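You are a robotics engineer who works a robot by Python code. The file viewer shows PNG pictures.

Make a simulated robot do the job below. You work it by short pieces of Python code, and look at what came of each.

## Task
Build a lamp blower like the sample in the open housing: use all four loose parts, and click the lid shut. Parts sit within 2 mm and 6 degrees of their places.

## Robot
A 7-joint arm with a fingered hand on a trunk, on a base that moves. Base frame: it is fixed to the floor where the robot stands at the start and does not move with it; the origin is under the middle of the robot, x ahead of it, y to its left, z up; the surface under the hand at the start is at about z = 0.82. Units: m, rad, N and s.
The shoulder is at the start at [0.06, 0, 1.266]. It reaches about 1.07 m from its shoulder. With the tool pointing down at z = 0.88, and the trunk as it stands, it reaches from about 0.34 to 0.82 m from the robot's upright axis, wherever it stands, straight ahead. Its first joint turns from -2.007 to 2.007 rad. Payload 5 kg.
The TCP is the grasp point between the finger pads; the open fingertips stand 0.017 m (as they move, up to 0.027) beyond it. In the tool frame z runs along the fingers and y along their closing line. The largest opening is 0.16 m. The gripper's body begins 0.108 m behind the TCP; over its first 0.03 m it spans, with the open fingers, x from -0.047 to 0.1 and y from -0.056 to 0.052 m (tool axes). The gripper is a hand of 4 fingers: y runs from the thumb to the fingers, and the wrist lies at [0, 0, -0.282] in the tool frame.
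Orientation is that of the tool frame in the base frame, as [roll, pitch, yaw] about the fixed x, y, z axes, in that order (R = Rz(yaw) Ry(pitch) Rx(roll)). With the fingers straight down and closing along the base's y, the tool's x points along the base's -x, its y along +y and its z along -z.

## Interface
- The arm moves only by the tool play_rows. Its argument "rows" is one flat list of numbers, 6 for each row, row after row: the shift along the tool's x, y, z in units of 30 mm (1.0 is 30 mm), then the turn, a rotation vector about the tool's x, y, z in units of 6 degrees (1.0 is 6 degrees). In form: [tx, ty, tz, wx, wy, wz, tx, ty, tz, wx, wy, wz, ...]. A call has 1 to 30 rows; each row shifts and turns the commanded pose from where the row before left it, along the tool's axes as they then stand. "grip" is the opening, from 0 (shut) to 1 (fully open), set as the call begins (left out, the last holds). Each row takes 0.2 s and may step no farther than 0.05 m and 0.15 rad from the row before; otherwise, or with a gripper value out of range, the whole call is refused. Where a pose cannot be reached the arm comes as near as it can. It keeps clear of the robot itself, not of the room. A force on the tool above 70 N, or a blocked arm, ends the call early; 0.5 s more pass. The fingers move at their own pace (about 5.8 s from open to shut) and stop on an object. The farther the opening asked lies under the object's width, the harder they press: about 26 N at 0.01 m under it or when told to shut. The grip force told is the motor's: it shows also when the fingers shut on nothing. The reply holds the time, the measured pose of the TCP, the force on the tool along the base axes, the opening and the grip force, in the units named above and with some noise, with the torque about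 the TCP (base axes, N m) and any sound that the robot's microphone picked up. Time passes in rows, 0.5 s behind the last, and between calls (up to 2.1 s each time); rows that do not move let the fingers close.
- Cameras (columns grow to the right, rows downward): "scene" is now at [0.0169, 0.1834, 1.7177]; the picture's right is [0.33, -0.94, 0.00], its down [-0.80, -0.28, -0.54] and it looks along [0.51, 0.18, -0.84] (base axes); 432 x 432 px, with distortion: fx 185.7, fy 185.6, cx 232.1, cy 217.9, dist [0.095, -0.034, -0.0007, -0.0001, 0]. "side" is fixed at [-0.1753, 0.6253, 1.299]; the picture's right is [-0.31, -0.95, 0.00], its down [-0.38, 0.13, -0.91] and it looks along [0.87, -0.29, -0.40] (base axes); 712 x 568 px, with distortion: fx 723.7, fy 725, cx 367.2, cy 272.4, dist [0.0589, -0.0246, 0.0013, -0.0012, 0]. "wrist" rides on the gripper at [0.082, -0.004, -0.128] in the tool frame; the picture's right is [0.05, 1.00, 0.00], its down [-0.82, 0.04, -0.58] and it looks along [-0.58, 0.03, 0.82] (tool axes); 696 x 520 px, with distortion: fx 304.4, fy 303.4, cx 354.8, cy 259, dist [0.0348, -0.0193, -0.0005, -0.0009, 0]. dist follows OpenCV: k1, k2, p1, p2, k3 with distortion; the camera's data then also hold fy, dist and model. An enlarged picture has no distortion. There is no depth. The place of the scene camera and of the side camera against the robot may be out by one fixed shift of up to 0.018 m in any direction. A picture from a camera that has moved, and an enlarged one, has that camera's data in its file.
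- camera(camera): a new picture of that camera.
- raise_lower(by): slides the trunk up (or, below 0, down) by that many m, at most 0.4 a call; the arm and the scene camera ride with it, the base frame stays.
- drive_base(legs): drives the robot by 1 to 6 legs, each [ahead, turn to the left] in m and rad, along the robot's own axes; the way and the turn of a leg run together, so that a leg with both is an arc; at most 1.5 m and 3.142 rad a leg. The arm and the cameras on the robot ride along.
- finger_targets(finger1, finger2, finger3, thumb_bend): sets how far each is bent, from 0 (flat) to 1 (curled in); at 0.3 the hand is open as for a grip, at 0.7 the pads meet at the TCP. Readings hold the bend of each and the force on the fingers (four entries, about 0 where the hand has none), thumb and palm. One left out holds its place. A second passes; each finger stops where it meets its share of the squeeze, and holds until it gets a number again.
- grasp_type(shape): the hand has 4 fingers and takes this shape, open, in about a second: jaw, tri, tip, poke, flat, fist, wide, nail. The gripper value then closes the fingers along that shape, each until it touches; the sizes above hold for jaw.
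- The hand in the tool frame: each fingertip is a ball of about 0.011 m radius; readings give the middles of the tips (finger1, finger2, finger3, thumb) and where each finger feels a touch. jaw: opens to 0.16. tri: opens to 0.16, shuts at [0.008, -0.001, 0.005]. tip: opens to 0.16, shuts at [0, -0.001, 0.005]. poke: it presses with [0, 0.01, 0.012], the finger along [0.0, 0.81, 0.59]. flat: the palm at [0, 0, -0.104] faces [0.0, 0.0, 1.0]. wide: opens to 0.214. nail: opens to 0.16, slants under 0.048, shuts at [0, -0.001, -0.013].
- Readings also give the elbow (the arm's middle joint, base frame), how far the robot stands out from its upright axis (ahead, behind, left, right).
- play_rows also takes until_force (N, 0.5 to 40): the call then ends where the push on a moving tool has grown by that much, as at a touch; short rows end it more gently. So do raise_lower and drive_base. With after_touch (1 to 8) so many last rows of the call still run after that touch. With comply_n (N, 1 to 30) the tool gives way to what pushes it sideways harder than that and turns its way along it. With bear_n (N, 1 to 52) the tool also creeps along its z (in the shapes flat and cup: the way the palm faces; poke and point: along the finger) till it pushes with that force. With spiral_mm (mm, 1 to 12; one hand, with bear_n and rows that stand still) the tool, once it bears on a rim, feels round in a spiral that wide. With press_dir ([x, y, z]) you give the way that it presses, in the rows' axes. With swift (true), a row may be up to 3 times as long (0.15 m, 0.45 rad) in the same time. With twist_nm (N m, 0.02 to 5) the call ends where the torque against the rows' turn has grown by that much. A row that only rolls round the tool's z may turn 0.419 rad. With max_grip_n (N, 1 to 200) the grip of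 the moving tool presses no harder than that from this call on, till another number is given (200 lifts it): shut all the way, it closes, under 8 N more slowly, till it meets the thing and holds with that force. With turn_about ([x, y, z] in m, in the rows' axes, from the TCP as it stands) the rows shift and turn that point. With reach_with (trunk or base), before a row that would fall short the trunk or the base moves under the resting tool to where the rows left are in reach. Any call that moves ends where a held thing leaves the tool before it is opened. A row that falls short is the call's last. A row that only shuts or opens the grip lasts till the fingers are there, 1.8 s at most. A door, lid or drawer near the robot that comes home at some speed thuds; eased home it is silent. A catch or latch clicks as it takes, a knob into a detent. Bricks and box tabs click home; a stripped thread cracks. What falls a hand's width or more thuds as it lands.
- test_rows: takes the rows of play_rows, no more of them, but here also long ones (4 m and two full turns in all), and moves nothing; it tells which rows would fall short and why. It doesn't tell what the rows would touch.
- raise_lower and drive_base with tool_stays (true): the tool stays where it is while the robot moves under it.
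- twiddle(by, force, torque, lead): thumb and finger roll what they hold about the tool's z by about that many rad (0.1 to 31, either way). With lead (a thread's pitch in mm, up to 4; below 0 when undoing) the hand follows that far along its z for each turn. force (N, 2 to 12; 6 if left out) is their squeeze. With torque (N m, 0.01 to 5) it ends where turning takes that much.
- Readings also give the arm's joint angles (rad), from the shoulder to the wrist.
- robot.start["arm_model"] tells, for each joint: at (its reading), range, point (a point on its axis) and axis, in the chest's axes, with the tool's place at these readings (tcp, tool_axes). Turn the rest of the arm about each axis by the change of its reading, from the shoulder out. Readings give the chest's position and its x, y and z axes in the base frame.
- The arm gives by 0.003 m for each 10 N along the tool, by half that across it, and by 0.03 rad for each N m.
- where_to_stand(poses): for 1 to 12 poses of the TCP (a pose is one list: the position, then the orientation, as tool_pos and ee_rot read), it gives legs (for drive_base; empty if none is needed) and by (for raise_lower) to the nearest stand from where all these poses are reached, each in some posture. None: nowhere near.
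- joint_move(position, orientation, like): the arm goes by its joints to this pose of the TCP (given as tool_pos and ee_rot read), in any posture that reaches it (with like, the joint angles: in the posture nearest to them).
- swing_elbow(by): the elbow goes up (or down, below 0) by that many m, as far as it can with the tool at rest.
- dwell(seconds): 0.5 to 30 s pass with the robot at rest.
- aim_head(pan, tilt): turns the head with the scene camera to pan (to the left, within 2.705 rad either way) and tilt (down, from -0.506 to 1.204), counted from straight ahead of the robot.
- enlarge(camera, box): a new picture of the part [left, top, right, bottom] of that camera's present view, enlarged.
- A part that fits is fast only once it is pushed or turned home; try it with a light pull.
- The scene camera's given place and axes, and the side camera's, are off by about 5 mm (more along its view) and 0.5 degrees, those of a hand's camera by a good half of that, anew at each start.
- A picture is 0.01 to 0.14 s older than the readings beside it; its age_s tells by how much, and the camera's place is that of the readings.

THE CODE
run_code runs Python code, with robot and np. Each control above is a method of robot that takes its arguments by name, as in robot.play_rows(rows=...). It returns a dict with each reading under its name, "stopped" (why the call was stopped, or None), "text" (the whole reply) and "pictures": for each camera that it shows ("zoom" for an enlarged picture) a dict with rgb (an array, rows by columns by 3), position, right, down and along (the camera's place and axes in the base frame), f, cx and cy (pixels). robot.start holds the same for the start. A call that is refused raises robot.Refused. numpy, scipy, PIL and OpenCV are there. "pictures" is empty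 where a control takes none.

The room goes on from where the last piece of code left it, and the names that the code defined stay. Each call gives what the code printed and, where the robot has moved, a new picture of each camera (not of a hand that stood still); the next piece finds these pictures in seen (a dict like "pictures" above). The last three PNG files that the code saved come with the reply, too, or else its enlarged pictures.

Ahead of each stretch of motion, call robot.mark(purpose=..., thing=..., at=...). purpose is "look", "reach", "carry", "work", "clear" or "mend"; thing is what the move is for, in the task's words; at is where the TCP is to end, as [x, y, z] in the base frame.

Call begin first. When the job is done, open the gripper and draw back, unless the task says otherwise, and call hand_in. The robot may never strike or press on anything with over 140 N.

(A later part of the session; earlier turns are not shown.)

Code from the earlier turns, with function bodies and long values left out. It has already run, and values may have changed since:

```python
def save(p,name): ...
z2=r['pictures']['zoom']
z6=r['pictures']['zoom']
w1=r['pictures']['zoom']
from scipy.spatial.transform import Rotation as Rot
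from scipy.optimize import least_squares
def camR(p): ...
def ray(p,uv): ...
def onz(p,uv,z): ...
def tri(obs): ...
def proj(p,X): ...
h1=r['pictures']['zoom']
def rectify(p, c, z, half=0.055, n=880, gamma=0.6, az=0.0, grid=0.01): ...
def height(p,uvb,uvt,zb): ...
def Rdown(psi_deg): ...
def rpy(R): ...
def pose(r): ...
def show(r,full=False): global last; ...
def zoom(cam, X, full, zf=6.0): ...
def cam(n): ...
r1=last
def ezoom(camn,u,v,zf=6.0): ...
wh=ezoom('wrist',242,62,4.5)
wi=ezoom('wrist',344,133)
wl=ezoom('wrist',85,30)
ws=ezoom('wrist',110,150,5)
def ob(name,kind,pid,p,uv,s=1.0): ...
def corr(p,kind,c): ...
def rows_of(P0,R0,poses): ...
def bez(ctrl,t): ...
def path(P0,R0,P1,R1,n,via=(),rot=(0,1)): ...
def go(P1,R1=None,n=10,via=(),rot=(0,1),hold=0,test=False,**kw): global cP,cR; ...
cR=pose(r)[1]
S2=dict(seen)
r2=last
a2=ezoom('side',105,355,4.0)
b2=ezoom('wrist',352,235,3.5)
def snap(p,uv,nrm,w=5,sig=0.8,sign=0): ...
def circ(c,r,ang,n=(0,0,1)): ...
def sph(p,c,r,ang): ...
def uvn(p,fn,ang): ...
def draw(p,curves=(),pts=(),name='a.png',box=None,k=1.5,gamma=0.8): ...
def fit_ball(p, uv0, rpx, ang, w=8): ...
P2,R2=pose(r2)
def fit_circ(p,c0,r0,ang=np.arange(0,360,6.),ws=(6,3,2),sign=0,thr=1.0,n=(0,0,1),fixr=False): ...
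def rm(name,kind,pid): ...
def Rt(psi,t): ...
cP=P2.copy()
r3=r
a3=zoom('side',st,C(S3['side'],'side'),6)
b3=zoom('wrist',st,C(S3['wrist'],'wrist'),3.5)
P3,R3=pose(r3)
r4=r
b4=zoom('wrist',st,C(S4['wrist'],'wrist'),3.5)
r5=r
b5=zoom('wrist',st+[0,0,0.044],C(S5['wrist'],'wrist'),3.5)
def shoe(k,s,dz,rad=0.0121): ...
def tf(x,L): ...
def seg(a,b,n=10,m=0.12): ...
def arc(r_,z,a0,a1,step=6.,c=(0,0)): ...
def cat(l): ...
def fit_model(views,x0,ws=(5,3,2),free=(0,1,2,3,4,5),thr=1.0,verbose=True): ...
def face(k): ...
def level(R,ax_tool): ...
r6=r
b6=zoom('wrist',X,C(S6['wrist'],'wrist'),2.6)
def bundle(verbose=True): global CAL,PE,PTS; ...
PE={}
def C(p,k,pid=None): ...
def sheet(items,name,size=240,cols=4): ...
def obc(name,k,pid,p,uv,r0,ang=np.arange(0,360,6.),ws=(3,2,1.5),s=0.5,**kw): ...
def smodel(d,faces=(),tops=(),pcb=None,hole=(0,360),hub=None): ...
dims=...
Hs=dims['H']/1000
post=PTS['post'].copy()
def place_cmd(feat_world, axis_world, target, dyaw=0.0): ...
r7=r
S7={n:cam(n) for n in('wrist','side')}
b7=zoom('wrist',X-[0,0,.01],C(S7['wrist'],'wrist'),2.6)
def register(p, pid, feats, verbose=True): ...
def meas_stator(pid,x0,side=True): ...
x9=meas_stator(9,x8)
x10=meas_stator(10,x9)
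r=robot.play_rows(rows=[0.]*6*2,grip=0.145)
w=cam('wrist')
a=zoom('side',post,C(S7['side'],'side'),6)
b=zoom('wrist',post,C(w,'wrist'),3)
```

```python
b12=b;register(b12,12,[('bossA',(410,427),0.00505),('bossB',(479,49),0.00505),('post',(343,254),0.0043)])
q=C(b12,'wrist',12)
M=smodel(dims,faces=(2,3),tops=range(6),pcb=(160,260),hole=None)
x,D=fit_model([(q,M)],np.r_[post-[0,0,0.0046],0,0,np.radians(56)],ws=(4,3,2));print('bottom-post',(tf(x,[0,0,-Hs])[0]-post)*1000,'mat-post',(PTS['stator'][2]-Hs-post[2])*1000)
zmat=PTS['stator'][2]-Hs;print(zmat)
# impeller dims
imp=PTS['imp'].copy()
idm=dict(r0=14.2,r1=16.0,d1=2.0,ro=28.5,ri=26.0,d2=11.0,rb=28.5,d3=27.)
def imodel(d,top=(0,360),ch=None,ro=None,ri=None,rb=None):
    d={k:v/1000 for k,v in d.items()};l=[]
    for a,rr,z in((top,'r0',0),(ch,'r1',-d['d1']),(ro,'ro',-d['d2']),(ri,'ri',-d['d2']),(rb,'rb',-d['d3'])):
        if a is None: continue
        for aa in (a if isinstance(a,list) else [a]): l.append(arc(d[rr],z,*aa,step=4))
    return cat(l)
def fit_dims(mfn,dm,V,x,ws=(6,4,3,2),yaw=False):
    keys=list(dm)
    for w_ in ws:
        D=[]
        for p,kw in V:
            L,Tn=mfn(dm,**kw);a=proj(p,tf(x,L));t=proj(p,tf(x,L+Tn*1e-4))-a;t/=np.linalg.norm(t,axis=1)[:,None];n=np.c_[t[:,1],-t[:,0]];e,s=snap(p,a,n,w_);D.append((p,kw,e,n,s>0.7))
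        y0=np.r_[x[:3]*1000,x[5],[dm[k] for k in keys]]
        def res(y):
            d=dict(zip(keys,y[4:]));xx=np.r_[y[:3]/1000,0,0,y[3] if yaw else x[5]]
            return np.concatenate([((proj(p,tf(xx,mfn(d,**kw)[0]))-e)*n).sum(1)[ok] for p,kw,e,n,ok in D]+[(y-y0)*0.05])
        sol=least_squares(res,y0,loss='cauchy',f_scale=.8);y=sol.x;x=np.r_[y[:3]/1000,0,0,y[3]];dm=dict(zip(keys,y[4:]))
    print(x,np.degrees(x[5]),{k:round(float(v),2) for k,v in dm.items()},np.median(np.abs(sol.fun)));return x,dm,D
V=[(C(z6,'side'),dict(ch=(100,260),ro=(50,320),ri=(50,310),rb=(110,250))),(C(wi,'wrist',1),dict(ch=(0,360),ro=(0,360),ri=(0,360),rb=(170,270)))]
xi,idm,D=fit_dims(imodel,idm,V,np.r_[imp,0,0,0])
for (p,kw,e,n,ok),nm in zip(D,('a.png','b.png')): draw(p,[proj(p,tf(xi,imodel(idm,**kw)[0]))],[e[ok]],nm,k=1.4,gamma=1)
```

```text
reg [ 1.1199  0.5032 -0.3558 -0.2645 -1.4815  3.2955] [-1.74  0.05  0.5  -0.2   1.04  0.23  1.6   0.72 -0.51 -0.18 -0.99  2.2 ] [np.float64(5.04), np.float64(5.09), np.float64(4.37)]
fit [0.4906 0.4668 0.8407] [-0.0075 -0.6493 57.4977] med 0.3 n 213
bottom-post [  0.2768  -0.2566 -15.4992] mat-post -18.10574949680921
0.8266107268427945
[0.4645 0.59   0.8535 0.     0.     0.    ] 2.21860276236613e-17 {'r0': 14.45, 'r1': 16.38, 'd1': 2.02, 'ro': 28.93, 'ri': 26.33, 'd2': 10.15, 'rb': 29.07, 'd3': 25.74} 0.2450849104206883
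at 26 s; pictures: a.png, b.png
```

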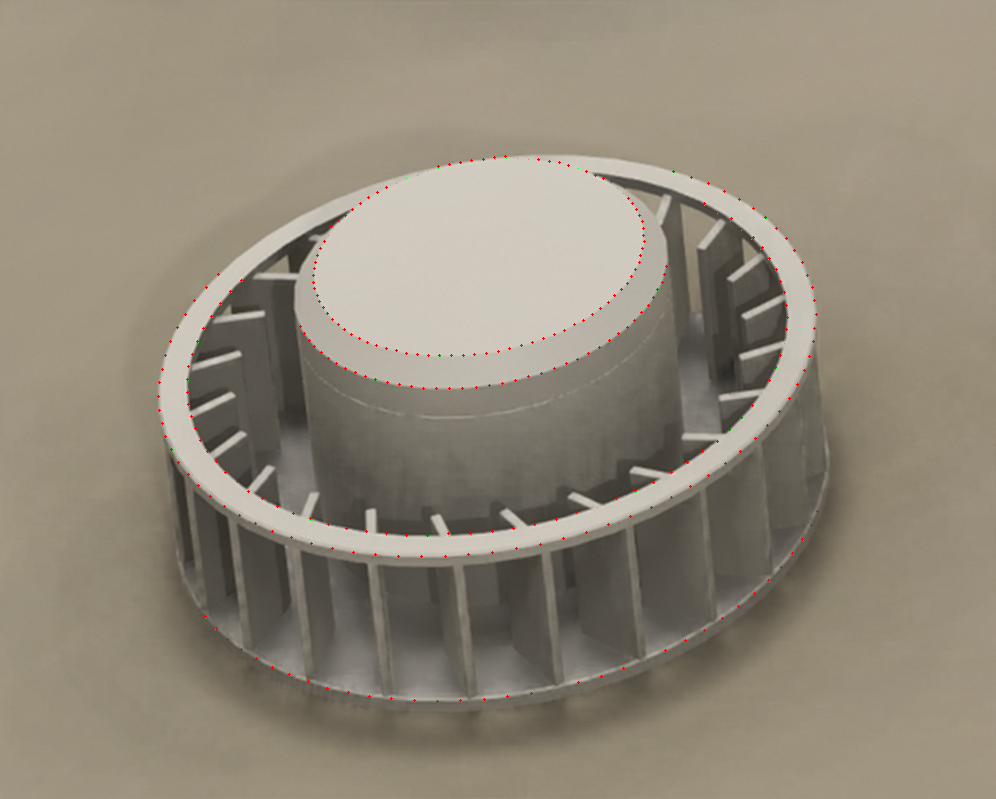

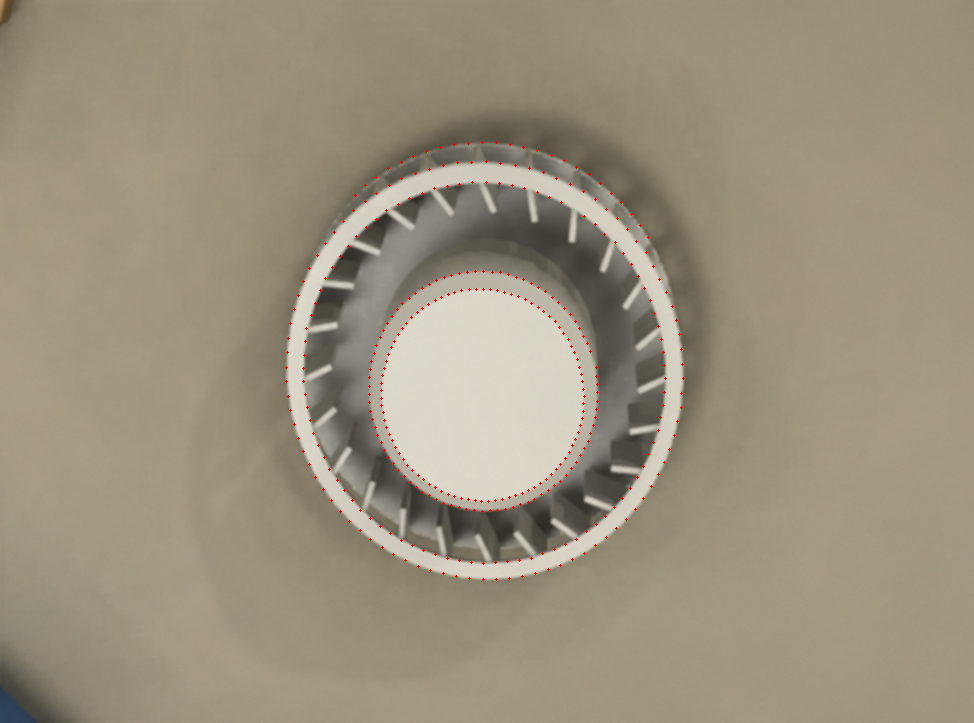

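```python
def on_tool(p,uv,P,R,xt):
    o,d=ray(p,uv);o=R.T@(o-P);d=R.T@d;return (o+d*(xt-o[0])/d[0])*1000
for nm,p,(P,R),pts in [('a3',a3,(P3,R3),[('fjoint',(101,269),.0135),('fball',(209.7,301.2),0),('fnail_out',(219,372),.004),('fnail_in',(224,358),.004),('fnail_back',(170,351),.006),('tjoint',(568,145),.016),('tball',(502.7,224.6),0),('tnail_out',(543,296),.004),('tnail_in',(528,291),.004)]),
   ('a2',a2,(P2,R2),[('fjoint',(179,313),.0135),('fball',(257.2,336.7),0),('fnail_out',(268,385),.004),('fnail_in',(271,375),.004),('tjoint',(526,215),.016),('tball',(488.3,273.2),0)]),
   ('h1',h1,pose(robot.start),[('f1joint',(206,427),.0435),('f1ball',(172,497),.03),('f1pip',(259,298),.0445),('tjoint',(616,380),.016),('tball',(597,436),0)])]:
    print(nm,[(n,on_tool(C(p,'side'),uv,P,R,xt)[1:].round(1).tolist()) for n,uv,xt in pts])
print(R2.T@(tri([(C(a2,'side'),(179,313)),(C(S2['wrist'],'wrist',2),(469,255))])[0]-P2),R2.T@(tri([(C(a2,'side'),(526,215)),(C(S2['wrist'],'wrist',2),(249,249))])[0]-P2))
# sample: hub top height
q=C(z2,'side');q2=C(ws,'wrist',1);save(ws,'a.png');save(wl,'b.png')
```

```text
a3 [('fjoint', [44.6, -14.0]), ('fball', [25.0, 5.8]), ('fnail_out', [25.2, 18.8]), ('fnail_in', [24.1, 16.1]), ('fnail_back', [33.6, 10.7]), ('tjoint', [-38.7, -20.2]), ('tball', [-29.1, 3.4]), ('tnail_out', [-34.8, 18.6]), ('tnail_in', [-32.0, 16.8])]
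a2 [('fjoint', [48.9, -13.3]), ('fball', [29.9, 6.6]), ('fnail_out', [29.8, 19.7]), ('fnail_in', [28.6, 16.9]), ('tjoint', [-41.3, -18.9]), ('tball', [-32.2, 4.7])]
h1 [('f1joint', [87.1, -21.3]), ('f1ball', [89.7, 3.7]), ('f1pip', [73.0, -60.1]), ('tjoint', [-82.9, -20.8]), ('tball', [-90.6, 2.0])]
[ 0.01    0.0487 -0.0115] [ 0.0127 -0.0421 -0.0172]
at 26 s; pictures: a.png, b.png
```

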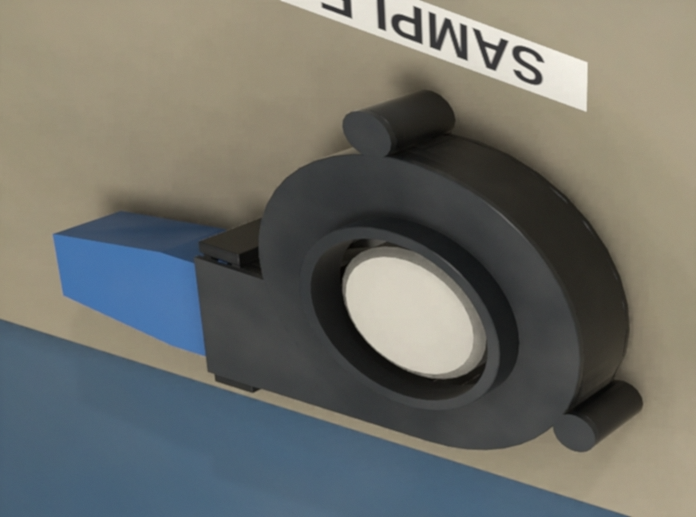

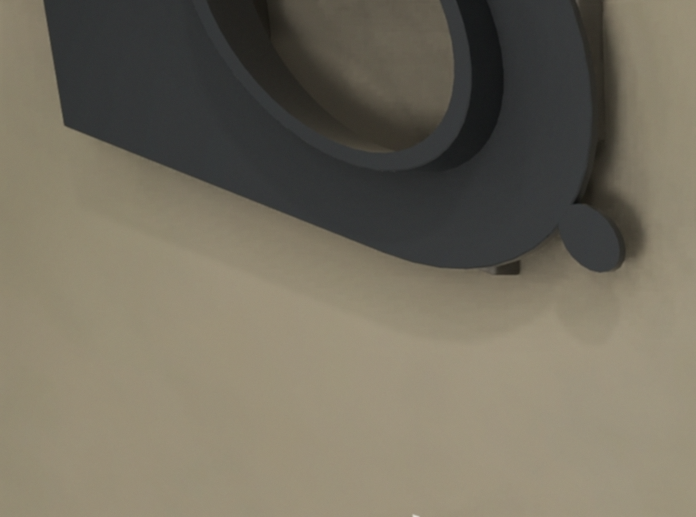

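```python
q=C(z2,'side');q2=C(ws,'wrist',1)
f2_=fit_circ(q2,onz(q2,(412,314),0.857),0.01445);f1_=fit_circ(q,onz(q,(314,246),0.857),0.01445,ang=np.arange(-110,100,5.))
for nm,a,b in [('hub',f1_['uv'],f2_['uv']),('earA',(139,279),(576,429)),('earB',(462,307),(366,132)),('c1',(387,147),(208,372)),('c2',(466,187),(195,257)),('tip1',(506,125),(64,295)),('tip2',(547,146),(53,234))]:
    X,e=tri([(q,a),(q2,b)]);print('sample',nm,X,e,(X[2]-zmat)*1000)
cP=cP+np.array([0.3,1.1,0.6])/1000
ring=xi[:3]-[0,0,idm['d2']/1000]
psi=65;Rg=Rt(psi,-9);ey=Rdown(psi)[:,1]
# thumb centre at tool (0,-0.0356,0.004) when gripping
Pg=ring-0.0273*ey+[0,0,0.0132]-Rg@np.array([0,-0.0356,0.004]);print(Pg,'finger',(Pg+Rg@[0,0.0316,0.006]-ring)@np.c_[ey,[0,0,1]])
Ph=Pg+[0,0,0.035];via=[cP+[0,0,0.05],cP+[0,0,0.08],Ph+[0,0,0.025]]
pp=path(cP,cR,Ph,Rg,20,via,(0.15,1))
for P,R in pp[::2]: print(P,'outer',(P+R@[0.03,0.122,-0.0126]),(P+R@[-0.03,0.122,-0.0126]),'thumb',(P+R@[0,-0.03,0.02]))
go(Ph,Rg,n=20,via=via,rot=(0.15,1),test=True)
```

```text
sample hub [0.6776 0.4213 0.8586] [0.0, 0.0] 32.03790077297653
sample earA [0.6787 0.463  0.8552] [0.3, 0.3] 28.57935831201197
sample earB [0.6451 0.3948 0.8538] [0.1, 0.1] 27.139478608541488
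sample c1 [0.7327 0.3893 0.8532] [0.3, 0.3] 26.545279922638223
sample c2 [0.7039 0.377  0.8538] [0.2, 0.2] 27.238449219714855
sample tip1 [0.739  0.3564 0.8515] [0.3, 0.3] 24.87068124787928
sample tip2 [0.725  0.3497 0.8511] [0.2, 0.2] 24.53064511176106
[0.468  0.5977 0.855 ] finger [0.0388 0.0007]
[0.4931 0.466  0.8606] outer [0.3785 0.485  0.9101] [0.4038 0.5394 0.9114] thumb [0.5136 0.4572 0.8322]
[0.4931 0.4661 0.8704] outer [0.3785 0.4851 0.9199] [0.4038 0.5395 0.9212] thumb [0.5135 0.4573 0.842 ]
[0.4928 0.4679 0.8878] outer [0.3783 0.4884 0.9371] [0.4042 0.5425 0.9382] thumb [0.5131 0.4588 0.8594]
[0.4907 0.479  0.9073] outer [0.3831 0.5284 0.9514] [0.4206 0.5752 0.9495] thumb [0.5088 0.4634 0.8804]
[0.4861 0.5027 0.917 ] outer [0.3944 0.5817 0.9529] [0.4427 0.6169 0.9487] thumb [0.5001 0.4807 0.8921]
[0.481  0.5295 0.9177] outer [0.4134 0.6331 0.9433] [0.4695 0.6536 0.938 ] thumb [0.4889 0.5024 0.8953]
[0.4762 0.5551 0.9138] outer [0.4372 0.6743 0.9284] [0.4968 0.6792 0.9235] thumb [0.4771 0.525  0.8939]
[0.472  0.5767 0.9071] outer [0.4609 0.7024 0.9119] [0.5202 0.6934 0.9087] thumb [0.4664 0.5457 0.8895]
[0.4692 0.5918 0.8989] outer [0.4799 0.7176 0.8966] [0.5367 0.6984 0.8952] thumb [0.4585 0.5613 0.8829]
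[0.4681 0.5975 0.8913] outer [0.491  0.7215 0.8851] [0.5457 0.6969 0.885 ] thumb [0.4546 0.5677 0.8761]
every row is in reach
fingertips at the last pose, as now bent (base frame): [[0.492, 0.721, 0.882], [0.476, 0.617, 0.88], [0.547, 0.697, 0.884], [0.457, 0.575, 0.89]]
at 26 s; pictures: scene, wrist, side
```

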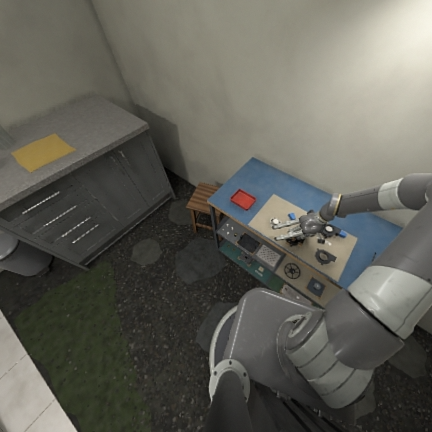

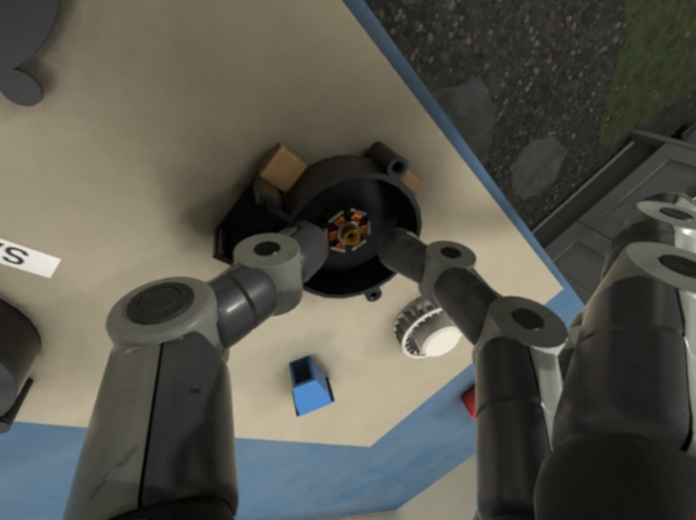

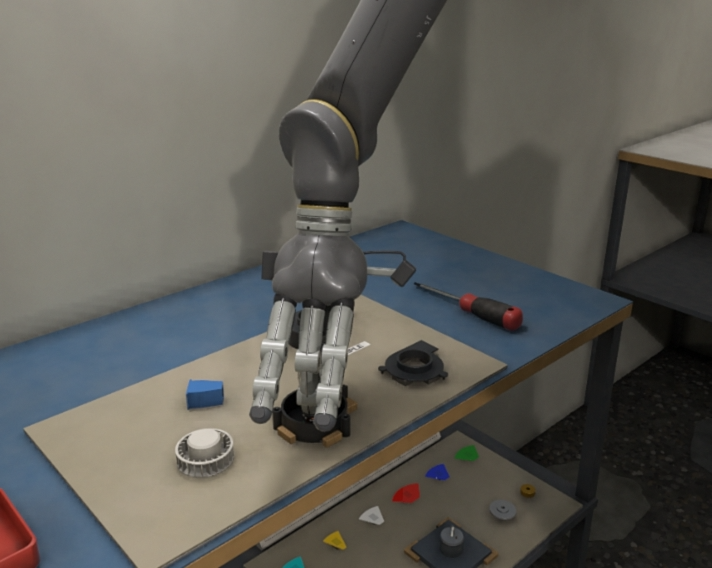

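```python
robot.mark(purpose='reach',thing='impeller (loose part)',at=[float(v) for v in Pg])
r=go(Ph,Rg,n=20,via=via,rot=(0.15,1))
assert not r['stopped']
r=go(Pg+[0,0,0.002],n=9,grip=0.335,until_force=3,hold=1)
r13=r;w=cam('wrist');a13=zoom('side',imp,C(S7['side'],'side'),6);b13=zoom('wrist',imp-[0,0,.005],C(w,'wrist'),2.8)
save(a13,'a.png');save(b13,'b.png')
```

```text
t: 30.3
tool_pos: [0.4676, 0.5985, 0.8883]
ee_rot: [-2.986, -0.003, 2.705]
contact_force: [0.1, 0.6, -0.6]
ft_torque: [0.05, 0.0, -0.01]
finger_gap: 0.0228
finger_force: 0.0
shape: tip
bend: [0.01, 0.64, 0.03, 0.64]
finger forces: [0.0, 0.0, 0.0, 0.0, 0.1, 0.0]
fingertips: [[0.03, 0.1254, -0.0152], [0.0001, 0.0207, 0.006], [-0.0298, 0.1223, -0.0117], [0.0004, -0.0249, 0.0043]]
joint angles: [-0.347, 0.963, -0.157, 1.538, -0.098, 0.944, -0.503]
joints allow a turn about the tool's z of: [4.538, -2.967]
cmd [0.468  0.5977 0.89  ] err [-0.4465  0.8348 -1.6693] rot err deg [ 0.1499  0.1198 -0.015 ]
t: 32.5
tool_pos: [0.467, 0.5978, 0.8575]
ee_rot: [-2.988, -0.003, 2.705]
contact_force: [0.0, 0.1, -0.2]
ft_torque: [-0.01, 0.02, 0.0]
finger_gap: 0.0522
finger_force: 0.1
shape: tip
bend: [0.01, 0.56, 0.03, 0.57]
finger forces: [0.0, 0.0, 0.0, 0.1, 0.1, 0.1]
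fingertips: [[0.03, 0.1254, -0.0152], [0.0001, 0.0373, 0.0059], [-0.0298, 0.1223, -0.0117], [-0.0002, -0.0387, 0.0049]]
joint angles: [-0.34, 1.025, -0.147, 1.515, -0.08, 0.895, -0.489]
joints allow a turn about the tool's z of: [4.538, -2.967]
cmd [0.468  0.5977 0.857 ] err [-1.0465  0.1348  0.5307] rot err deg [ 0.2537  0.0713 -0.0152]
at 33 s; pictures: scene, wrist, side, a.png, b.png
```

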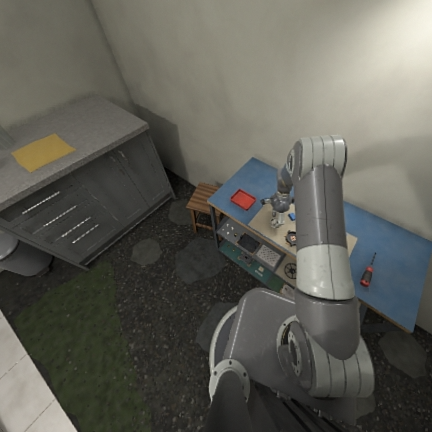

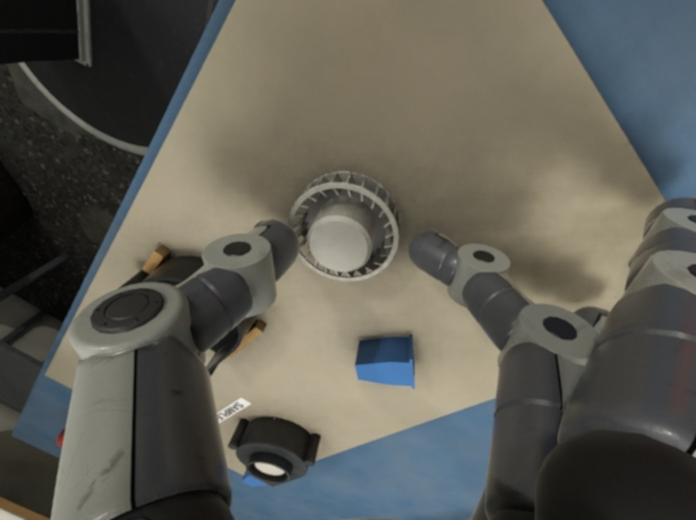

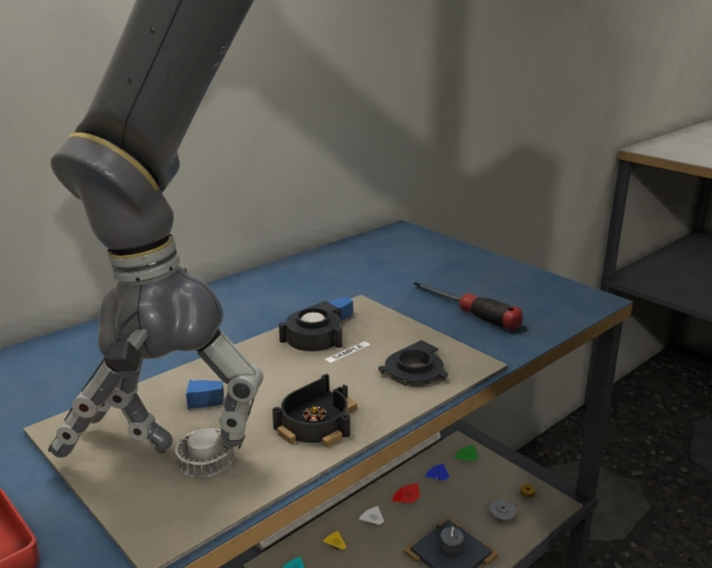

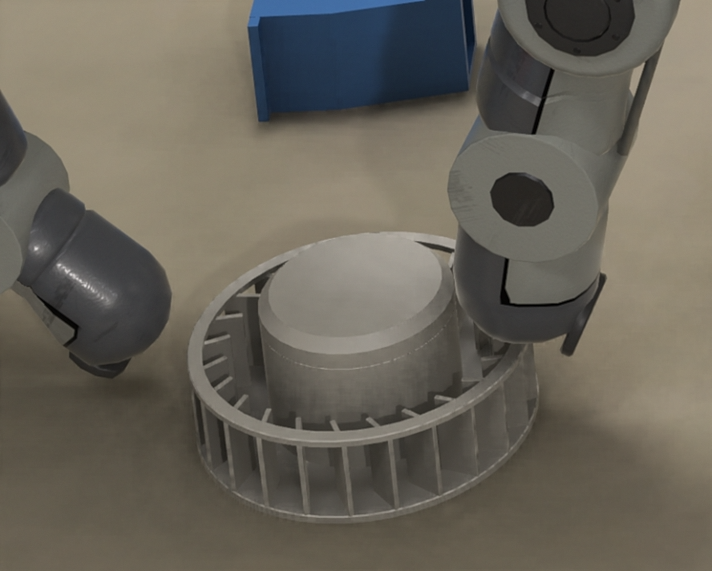

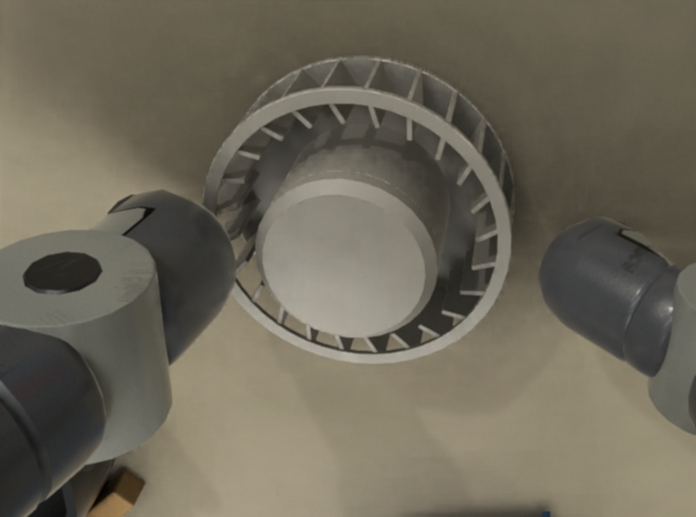

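```python
def reg_model(p,pid,M,x_true,uv0=None,ws=(6,4,3,2)):
    # shift this picture's camera so that a known model fits
    PE.pop(('wrist',pid),None);q=C(p,'wrist');x0=np.array(x_true,float)
    if uv0 is not None: x0[:3]=onz(q,uv0,x0[2])
    x,D=fit_model([(q,M)],x0,ws=ws,free=(0,1,2));PE[('wrist',pid)]=np.r_[camR(q).T@(x_true[:3]-x[:3]),0,0,0];print('cam shift',(x_true[:3]-x[:3])*1000);return D
Mi=imodel(idm,ch=(0,360),ro=(-80,210),ri=(-80,210),rb=(110,200))
reg_model(b13,13,Mi,xi,(344,263));qw=C(b13,'wrist',13);qs=C(a13,'side')
A=[fit_ball(b13,(599,277),58,np.arange(125,262,4.),5),fit_ball(b13,(165,263),70,np.arange(-80,40,4.),5),fit_ball(a13,(110,299),61,np.arange(-50,65,5.),5),fit_ball(a13,(528,270),73,np.arange(70,185,5.),5)]
for n,i in(('f',0),('t',1)):
    X,e=tri([(qw,A[i][0][:2]),(qs,A[i+2][0][:2])]);print(n,Rdown(psi).T@(X-ring)*1000,e,A[i][0],A[i+2][0])
# tool pose from the registered camera
cam_t=np.mean([pose(rr)[1].T@(C(pp,'wrist')['position']-pose(rr)[0]) for rr,pp in[(robot.start,w1),(r1,wh),(r2,b2),(r3,b3),(r4,b4),(r5,b5),(r6,b6),(r7,b7),(r13,b13)]],0)
cam_R=Rot.from_matrix([pose(rr)[1].T@camR(C(pp,'wrist')) for rr,pp in[(robot.start,w1),(r1,wh),(r2,b2),(r3,b3),(r4,b4),(r5,b5),(r6,b6),(r7,b7),(r13,b13)]]).mean().as_matrix()
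def tool_of(q):
    R=camR(q)@cam_R.T;return q['position']-R@cam_t,R
P,R=tool_of(qw);print(cam_t,P,(P-cP)*1000)
for t in([0,0.0365,0.006],[0,-0.0388,0.0042]): print(Rdown(psi).T@(P+R@t-ring)*1000)
hs=zoom('side',post,C(S7['side'],'side'),6);q=C(hs,'side')
M=smodel(dims,faces=(1,2),tops=range(6),hole=None);x,D=fit_model([(q,M)],np.r_[post-[0,0,0.0043],0,0,np.radians(57)],ws=(3,2),free=(1,2,3,4,5));print((x[2]-Hs-zmat)*1000)
draw(q,[proj(q,tf(x,M[0]))],name='a.png',k=1.3,gamma=.7);
```

```text
fit [0.4638 0.5902 0.8529] [0. 0. 0.] med 0.25 n 315
cam shift [ 0.6906 -0.2075  0.6508]
f [-0.0068 44.3273 -2.4139] [0.0, 0.0] [596.7877 276.3055   0.0648] [109.1299 301.7569   0.0128]
t [  0.0013 -30.4641 -15.737 ] [0.6, 0.6] [161.134  266.5372   0.0817] [524.5813 273.6497   0.0151]
[ 0.0806 -0.0041 -0.1201] [0.468  0.598  0.8574] [-0.027   0.3046  0.457 ]
[ 0.1893 43.874  -2.4328]
[  0.1469 -30.2289 -15.9268]
fit [0.4904 0.4672 0.84  ] [-0.6022 -0.4745 57.6893] med 0.33 n 166
1.98254793643593
at 33 s; pictures: a.png
```

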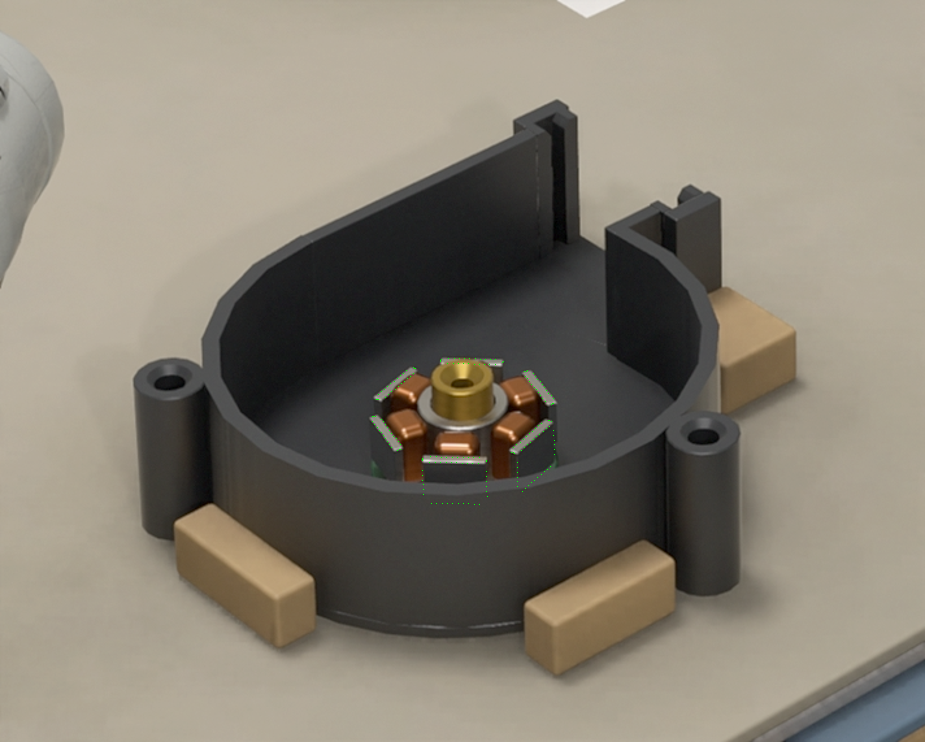

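```python
r=go(cP+Rdown(psi)@np.array([0,-0.001,0.002]),n=2,until_force=3,max_grip_n=7)
r=robot.finger_targets(finger2=0.63,thumb_bend=0.63);show(r)
r14=r;w=cam('wrist');a14=zoom('side',imp,C(S7['side'],'side'),6);b14=zoom('wrist',imp-[0,0,.005],C(w,'wrist'),2.8)
save(a14,'a.png');save(b14,'b.png')
```

```text
t: 33.2
tool_pos: [0.4673, 0.5968, 0.8549]
ee_rot: [-2.988, -0.003, 2.705]
contact_force: [0.6, -0.1, -0.7]
ft_torque: [0.0, 0.02, 0.04]
finger_gap: 0.0522
finger_force: 0.1
shape: tip
bend: [0.01, 0.56, 0.03, 0.57]
finger forces: [0.0, 0.1, 0.0, 0.0, 0.0, 0.1]
fingertips: [[0.03, 0.1254, -0.0152], [0.0001, 0.0373, 0.0059], [-0.0298, 0.1223, -0.0117], [-0.0002, -0.0387, 0.0049]]
joint angles: [-0.34, 1.028, -0.145, 1.517, -0.08, 0.89, -0.487]
joints allow a turn about the tool's z of: [4.538, -2.967]
cmd [0.4676 0.5968 0.855 ] err [-0.3239  0.0411 -0.0693] rot err deg [ 0.2537  0.0713 -0.0152]
t: 34.5
tool_pos: [0.4673, 0.5968, 0.8551]
ee_rot: [-2.988, -0.003, 2.705]
contact_force: [0.1, -1.0, 1.0]
mean force: [-0.27, -0.18, 0.49]
ft_torque: [0.01, 0.0, -0.01]
finger_gap: 0.1439
finger_force: 4.4
shape: fingers
bend: [0.01, 0.58, 0.03, 0.62]
finger forces: [0.0, 4.3, 0.0, 0.0, 5.4, 0.0]
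fingertips: [[0.03, 0.1254, -0.0152], [-0.0002, 0.0342, 0.007], [-0.0298, 0.1223, -0.0117], [-0.0001, -0.03, 0.0054]]
touch: [-, [0.0007, 0.0262, 0.0093], -, [-0.0005, -0.0186, 0.0068]]
joint angles: [-0.34, 1.028, -0.145, 1.517, -0.08, 0.89, -0.487]
at 34 s; pictures: scene, wrist, side, a.png, b.png
```

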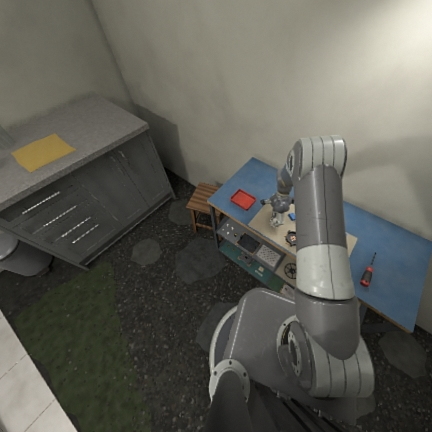

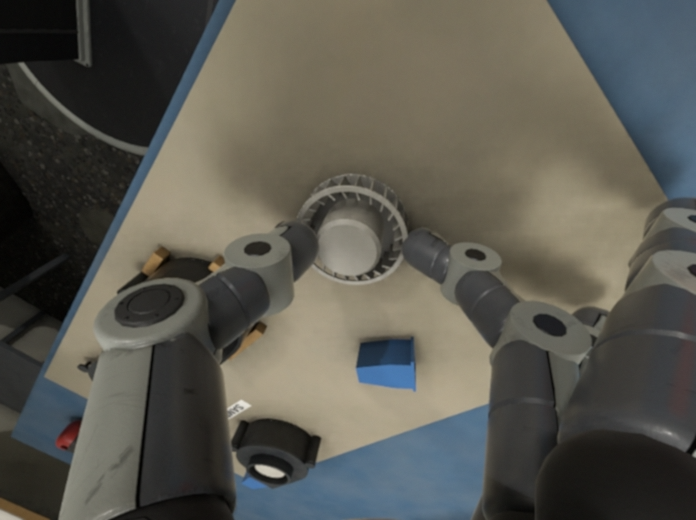

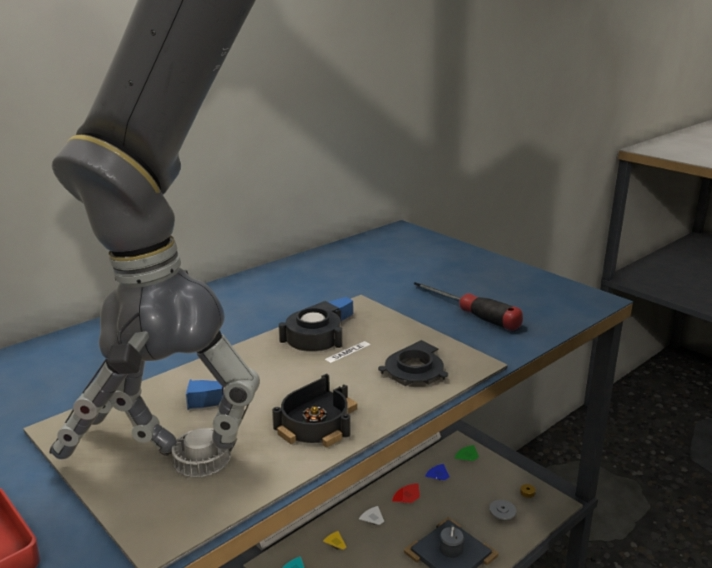

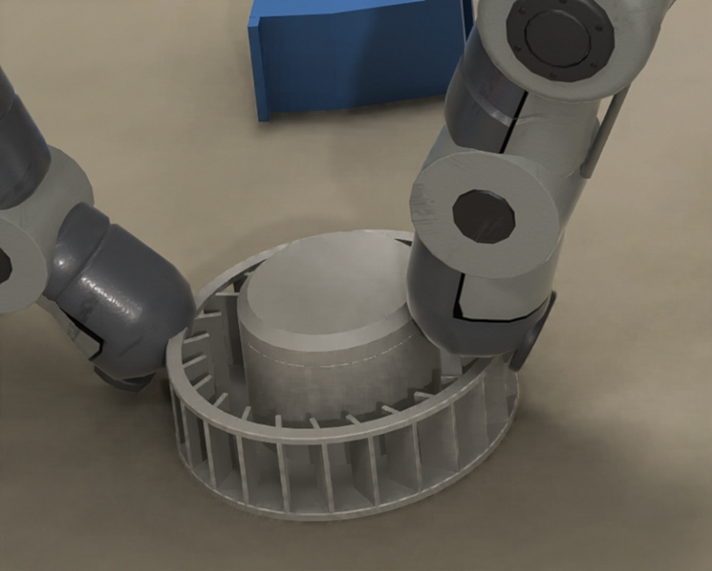

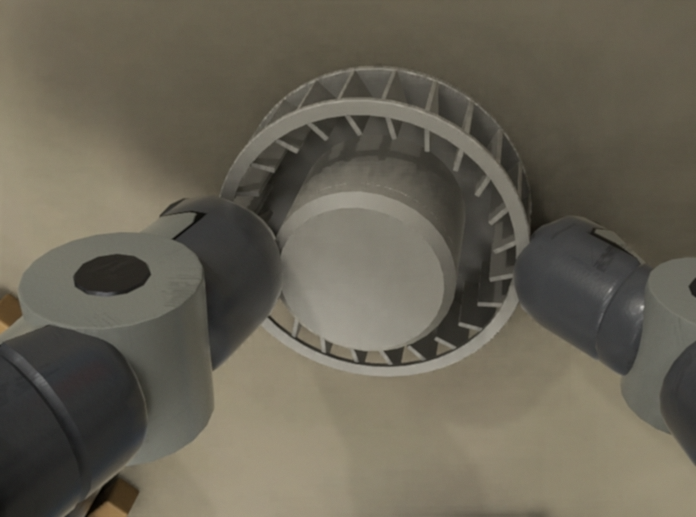

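```python
robot.mark(purpose='carry',thing='impeller (loose part)',at=[0.494,0.465,0.865])
r=go(cP+[0,0,0.04],n=7)
r15=r;w=cam('wrist');a15=zoom('side',imp+[0,0,.035],C(S7['side'],'side'),6);b15=zoom('wrist',imp+[0,0,.035],C(w,'wrist'),2.8)
save(a15,'a.png');save(b15,'b.png')
```

```text
t: 36.4
tool_pos: [0.4669, 0.5959, 0.8945]
ee_rot: [-2.988, -0.003, 2.705]
contact_force: [-0.8, 0.5, -0.4]
ft_torque: [0.03, -0.03, -0.01]
finger_gap: 0.1414
finger_force: 5.0
shape: fingers
bend: [0.01, 0.57, 0.02, 0.63]
finger forces: [0.0, 5.0, 0.0, 0.0, 4.9, 0.0]
fingertips: [[0.03, 0.1254, -0.0152], [0.0004, 0.0362, 0.008], [-0.0306, 0.1225, -0.0132], [-0.0001, -0.0273, 0.004]]
touch: [-, [0.002, 0.0283, 0.0094], -, [-0.0005, -0.0174, 0.0082]]
joint angles: [-0.346, 0.948, -0.154, 1.55, -0.105, 0.944, -0.501]
joints allow a turn about the tool's z of: [4.538, -2.967]
cmd [0.4676 0.5968 0.895 ] err [-0.7239 -0.8589 -0.4693] rot err deg [ 0.2537  0.0713 -0.0152]
at 36 s; pictures: scene, wrist, side, a.png, b.png
```

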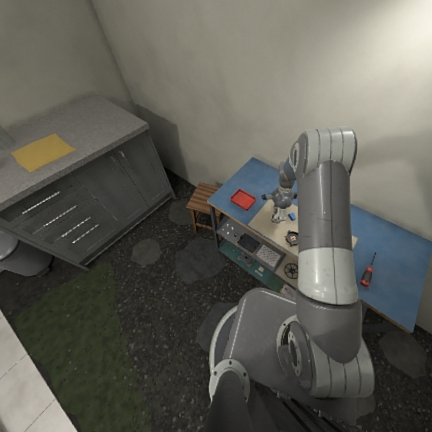

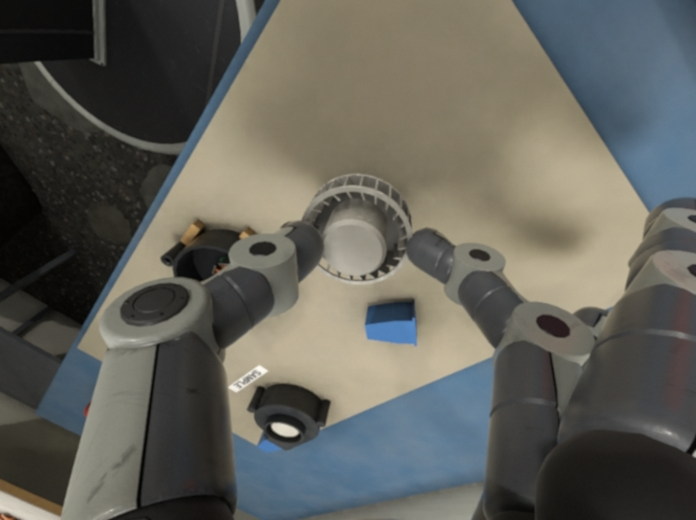

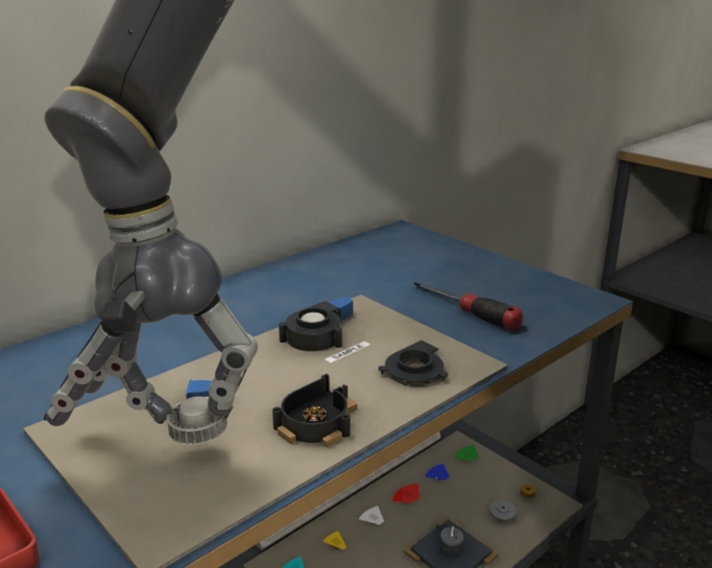

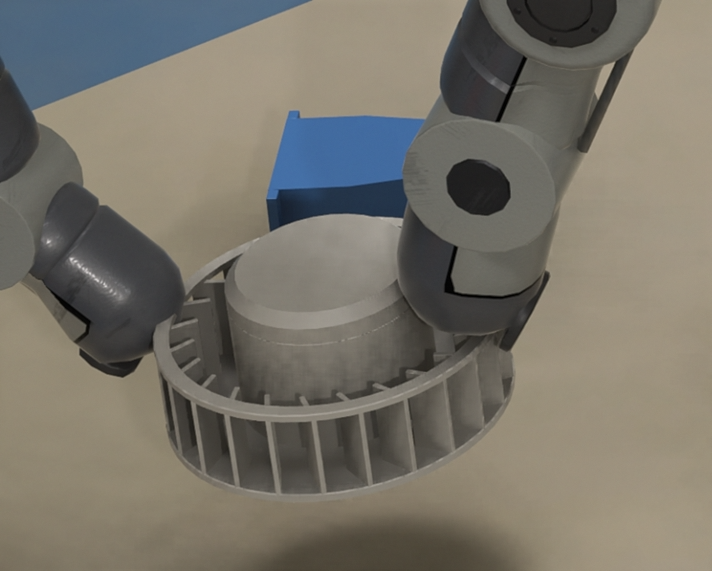

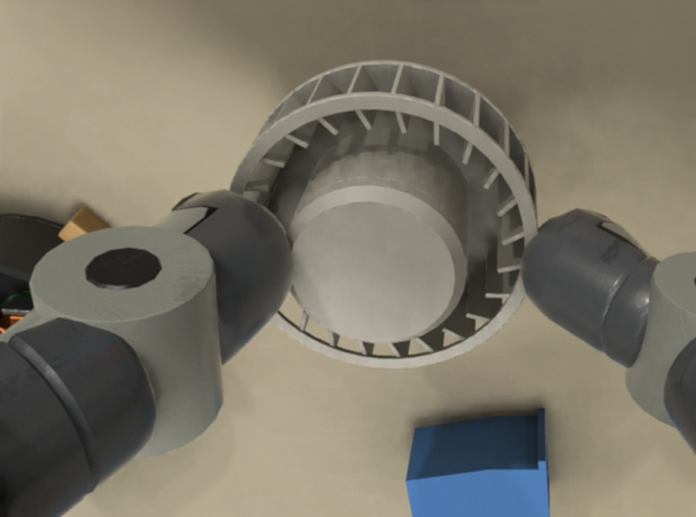

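```python
qw=C(b15,'wrist');qs=C(a15,'side')
def init_circles(views,x0):
    # views: (camera,[(radius,z,[uv...])...]) -> pose from rough outline points
    def res(x):
        R=Rot.from_rotvec([x[3],x[4],0]).as_matrix();out=[]
        for q,cs in views:
            for r_,z,uvs in cs:
                cv=proj(q,circ([0,0,z],r_,np.arange(0,360,.5))@R.T+x[:3])
                out+=[np.linalg.norm(cv-uv,axis=1).min() for uv in uvs]
        return out
    s=least_squares(res,x0[:5],x_scale=[1e-3]*3+[.05]*2,diff_step=None);print('init',np.round(s.fun,1));return np.r_[s.x,0]
d={k:v/1000 for k,v in idm.items()}
x15=np.r_[tri([(qw,(374,270)),(qs,(322,263))])[0],0,0,0]
x15=init_circles([(qw,[(d['r0'],0,[(374,201),(455,272),(380,341)]),(d['ro'],-d['d2'],[(375,92),(537,230),(395,367),(262,137),(290,327)]),(d['rb'],-d['d3'],[(385,62)])])],x15)
x15,D=fit_model([(qw,Mi)],x15,free=(0,1,2,3,4))
Mis=imodel(idm,ch=(100,240),ro=(60,250),ri=(60,240),rb=(110,250))
xs=x15.copy();xs[:3]=onz(qs,(322,263),x15[2]);xs,D2=fit_model([(qs,Mis)],xs,free=(0,1,3,4))
draw(qw,[proj(qw,tf(x15,Mi[0]))],[D[0][2]],'a.png',k=1.2);draw(qs,[proj(qs,tf(xs,Mis[0]))],[D2[0][2]],'b.png',k=1.2)
P15,R15=tool_of(qw)
Ri=Rot.from_rotvec(x15[3:]).as_matrix();Hi=0.0269
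ai_tool=cR.T@Ri[:,2];bi_tool=cR.T@(tf(x15,[0,0,-Hi])[0]-P15);print(ai_tool,bi_tool)
Rp=level(Rt(-33,-9),ai_tool);print(np.degrees(rpy(Rp)))
Pp=post+[0,0,0.016]-Rp@bi_tool;print(Pp)
via=[cP+[0,-0.01,0.025],Pp+[0,0.005,0.035]]
pp=path(cP,cR,Pp,Rp,20,via)
for P,R in pp[1::2]: print(P,'outer',(P+R@[0.03,0.125,-0.014]),(P+R@[-0.03,0.1225,-0.0126]),'imp',(P+R@bi_tool))
go(Pp,Rp,n=20,via=via,test=True)
Pe=np.r_[post[:2],zmat+0.0044+0.004]-Rp@bi_tool;print('end',Pe,Pe+Rp@[0.03,0.125,-0.015],Pe+Rp@[-0.03,0.1225,-0.013],Pe+Rp@[0,0.0362,0.008],Pe+Rp@[0,-0.0273,0.004])
```

```text
init [0.9 1.9 1.7 1.5 2.4 0.3 0.6 1.3 0.3]
fit [0.467  0.594  0.8918] [-1.389   1.0676  0.    ] med 0.29 n 276
fit [0.468  0.5947 0.8918] [-1.4828  0.5423  0.    ] med 0.33 n 186
[-0.0066 -0.1269 -0.9919] [-0.0002  0.0023  0.0293]
[-172.71      0.3805   56.9943]
[0.4918 0.4667 0.8901]
[0.4678 0.5946 0.8984] outer [0.4997 0.7198 0.8928] [0.5516 0.6895 0.8918] imp [0.4669 0.5925 0.8692]
[0.4691 0.5857 0.9049] outer [0.517  0.7057 0.8993] [0.5645 0.6689 0.8985] imp [0.4681 0.5837 0.8756]
[0.4719 0.5704 0.9103] outer [0.5418 0.6791 0.905 ] [0.5814 0.6339 0.9044] imp [0.4706 0.5686 0.8811]
[0.4756 0.5511 0.9138] outer [0.5686 0.6407 0.9089] [0.5968 0.5876 0.9084] imp [0.474  0.5496 0.8845]
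[0.4797 0.5298 0.915 ] outer [0.5923 0.5932 0.9107] [0.6063 0.5348 0.9102] imp [0.4781 0.5288 0.8857]
[0.4839 0.5085 0.9137] outer [0.6089 0.5417 0.91  ] [0.6078 0.4816 0.9096] imp [0.4822 0.5079 0.8844]
[0.4877 0.4893 0.9096] outer [0.6169 0.4928 0.9065] [0.602  0.4346 0.906 ] imp [0.4861 0.4891 0.8803]
[0.4905 0.4748 0.9025] outer [0.618  0.4537 0.8999] [0.5923 0.3994 0.8993] imp [0.4889 0.4749 0.8732]
[0.4917 0.4678 0.894 ] outer [0.6154 0.4304 0.8917] [0.5829 0.3799 0.8911] imp [0.4902 0.4682 0.8647]
[0.4918 0.4667 0.8901] outer [0.6136 0.4234 0.8879] [0.5787 0.3745 0.8872] imp [0.4904 0.4672 0.8607]
every row is in reach
fingertips at the last pose, as now bent (base frame): [[0.613, 0.424, 0.888], [0.521, 0.449, 0.877], [0.578, 0.376, 0.887], [0.469, 0.482, 0.889]]
end [0.4918 0.4667 0.8643] [0.6137 0.4233 0.8632] [0.5787 0.3745 0.8619] [0.521  0.4477 0.8518] [0.4687 0.4818 0.8638]
at 36 s; pictures: scene, wrist, side, a.png, b.png
```

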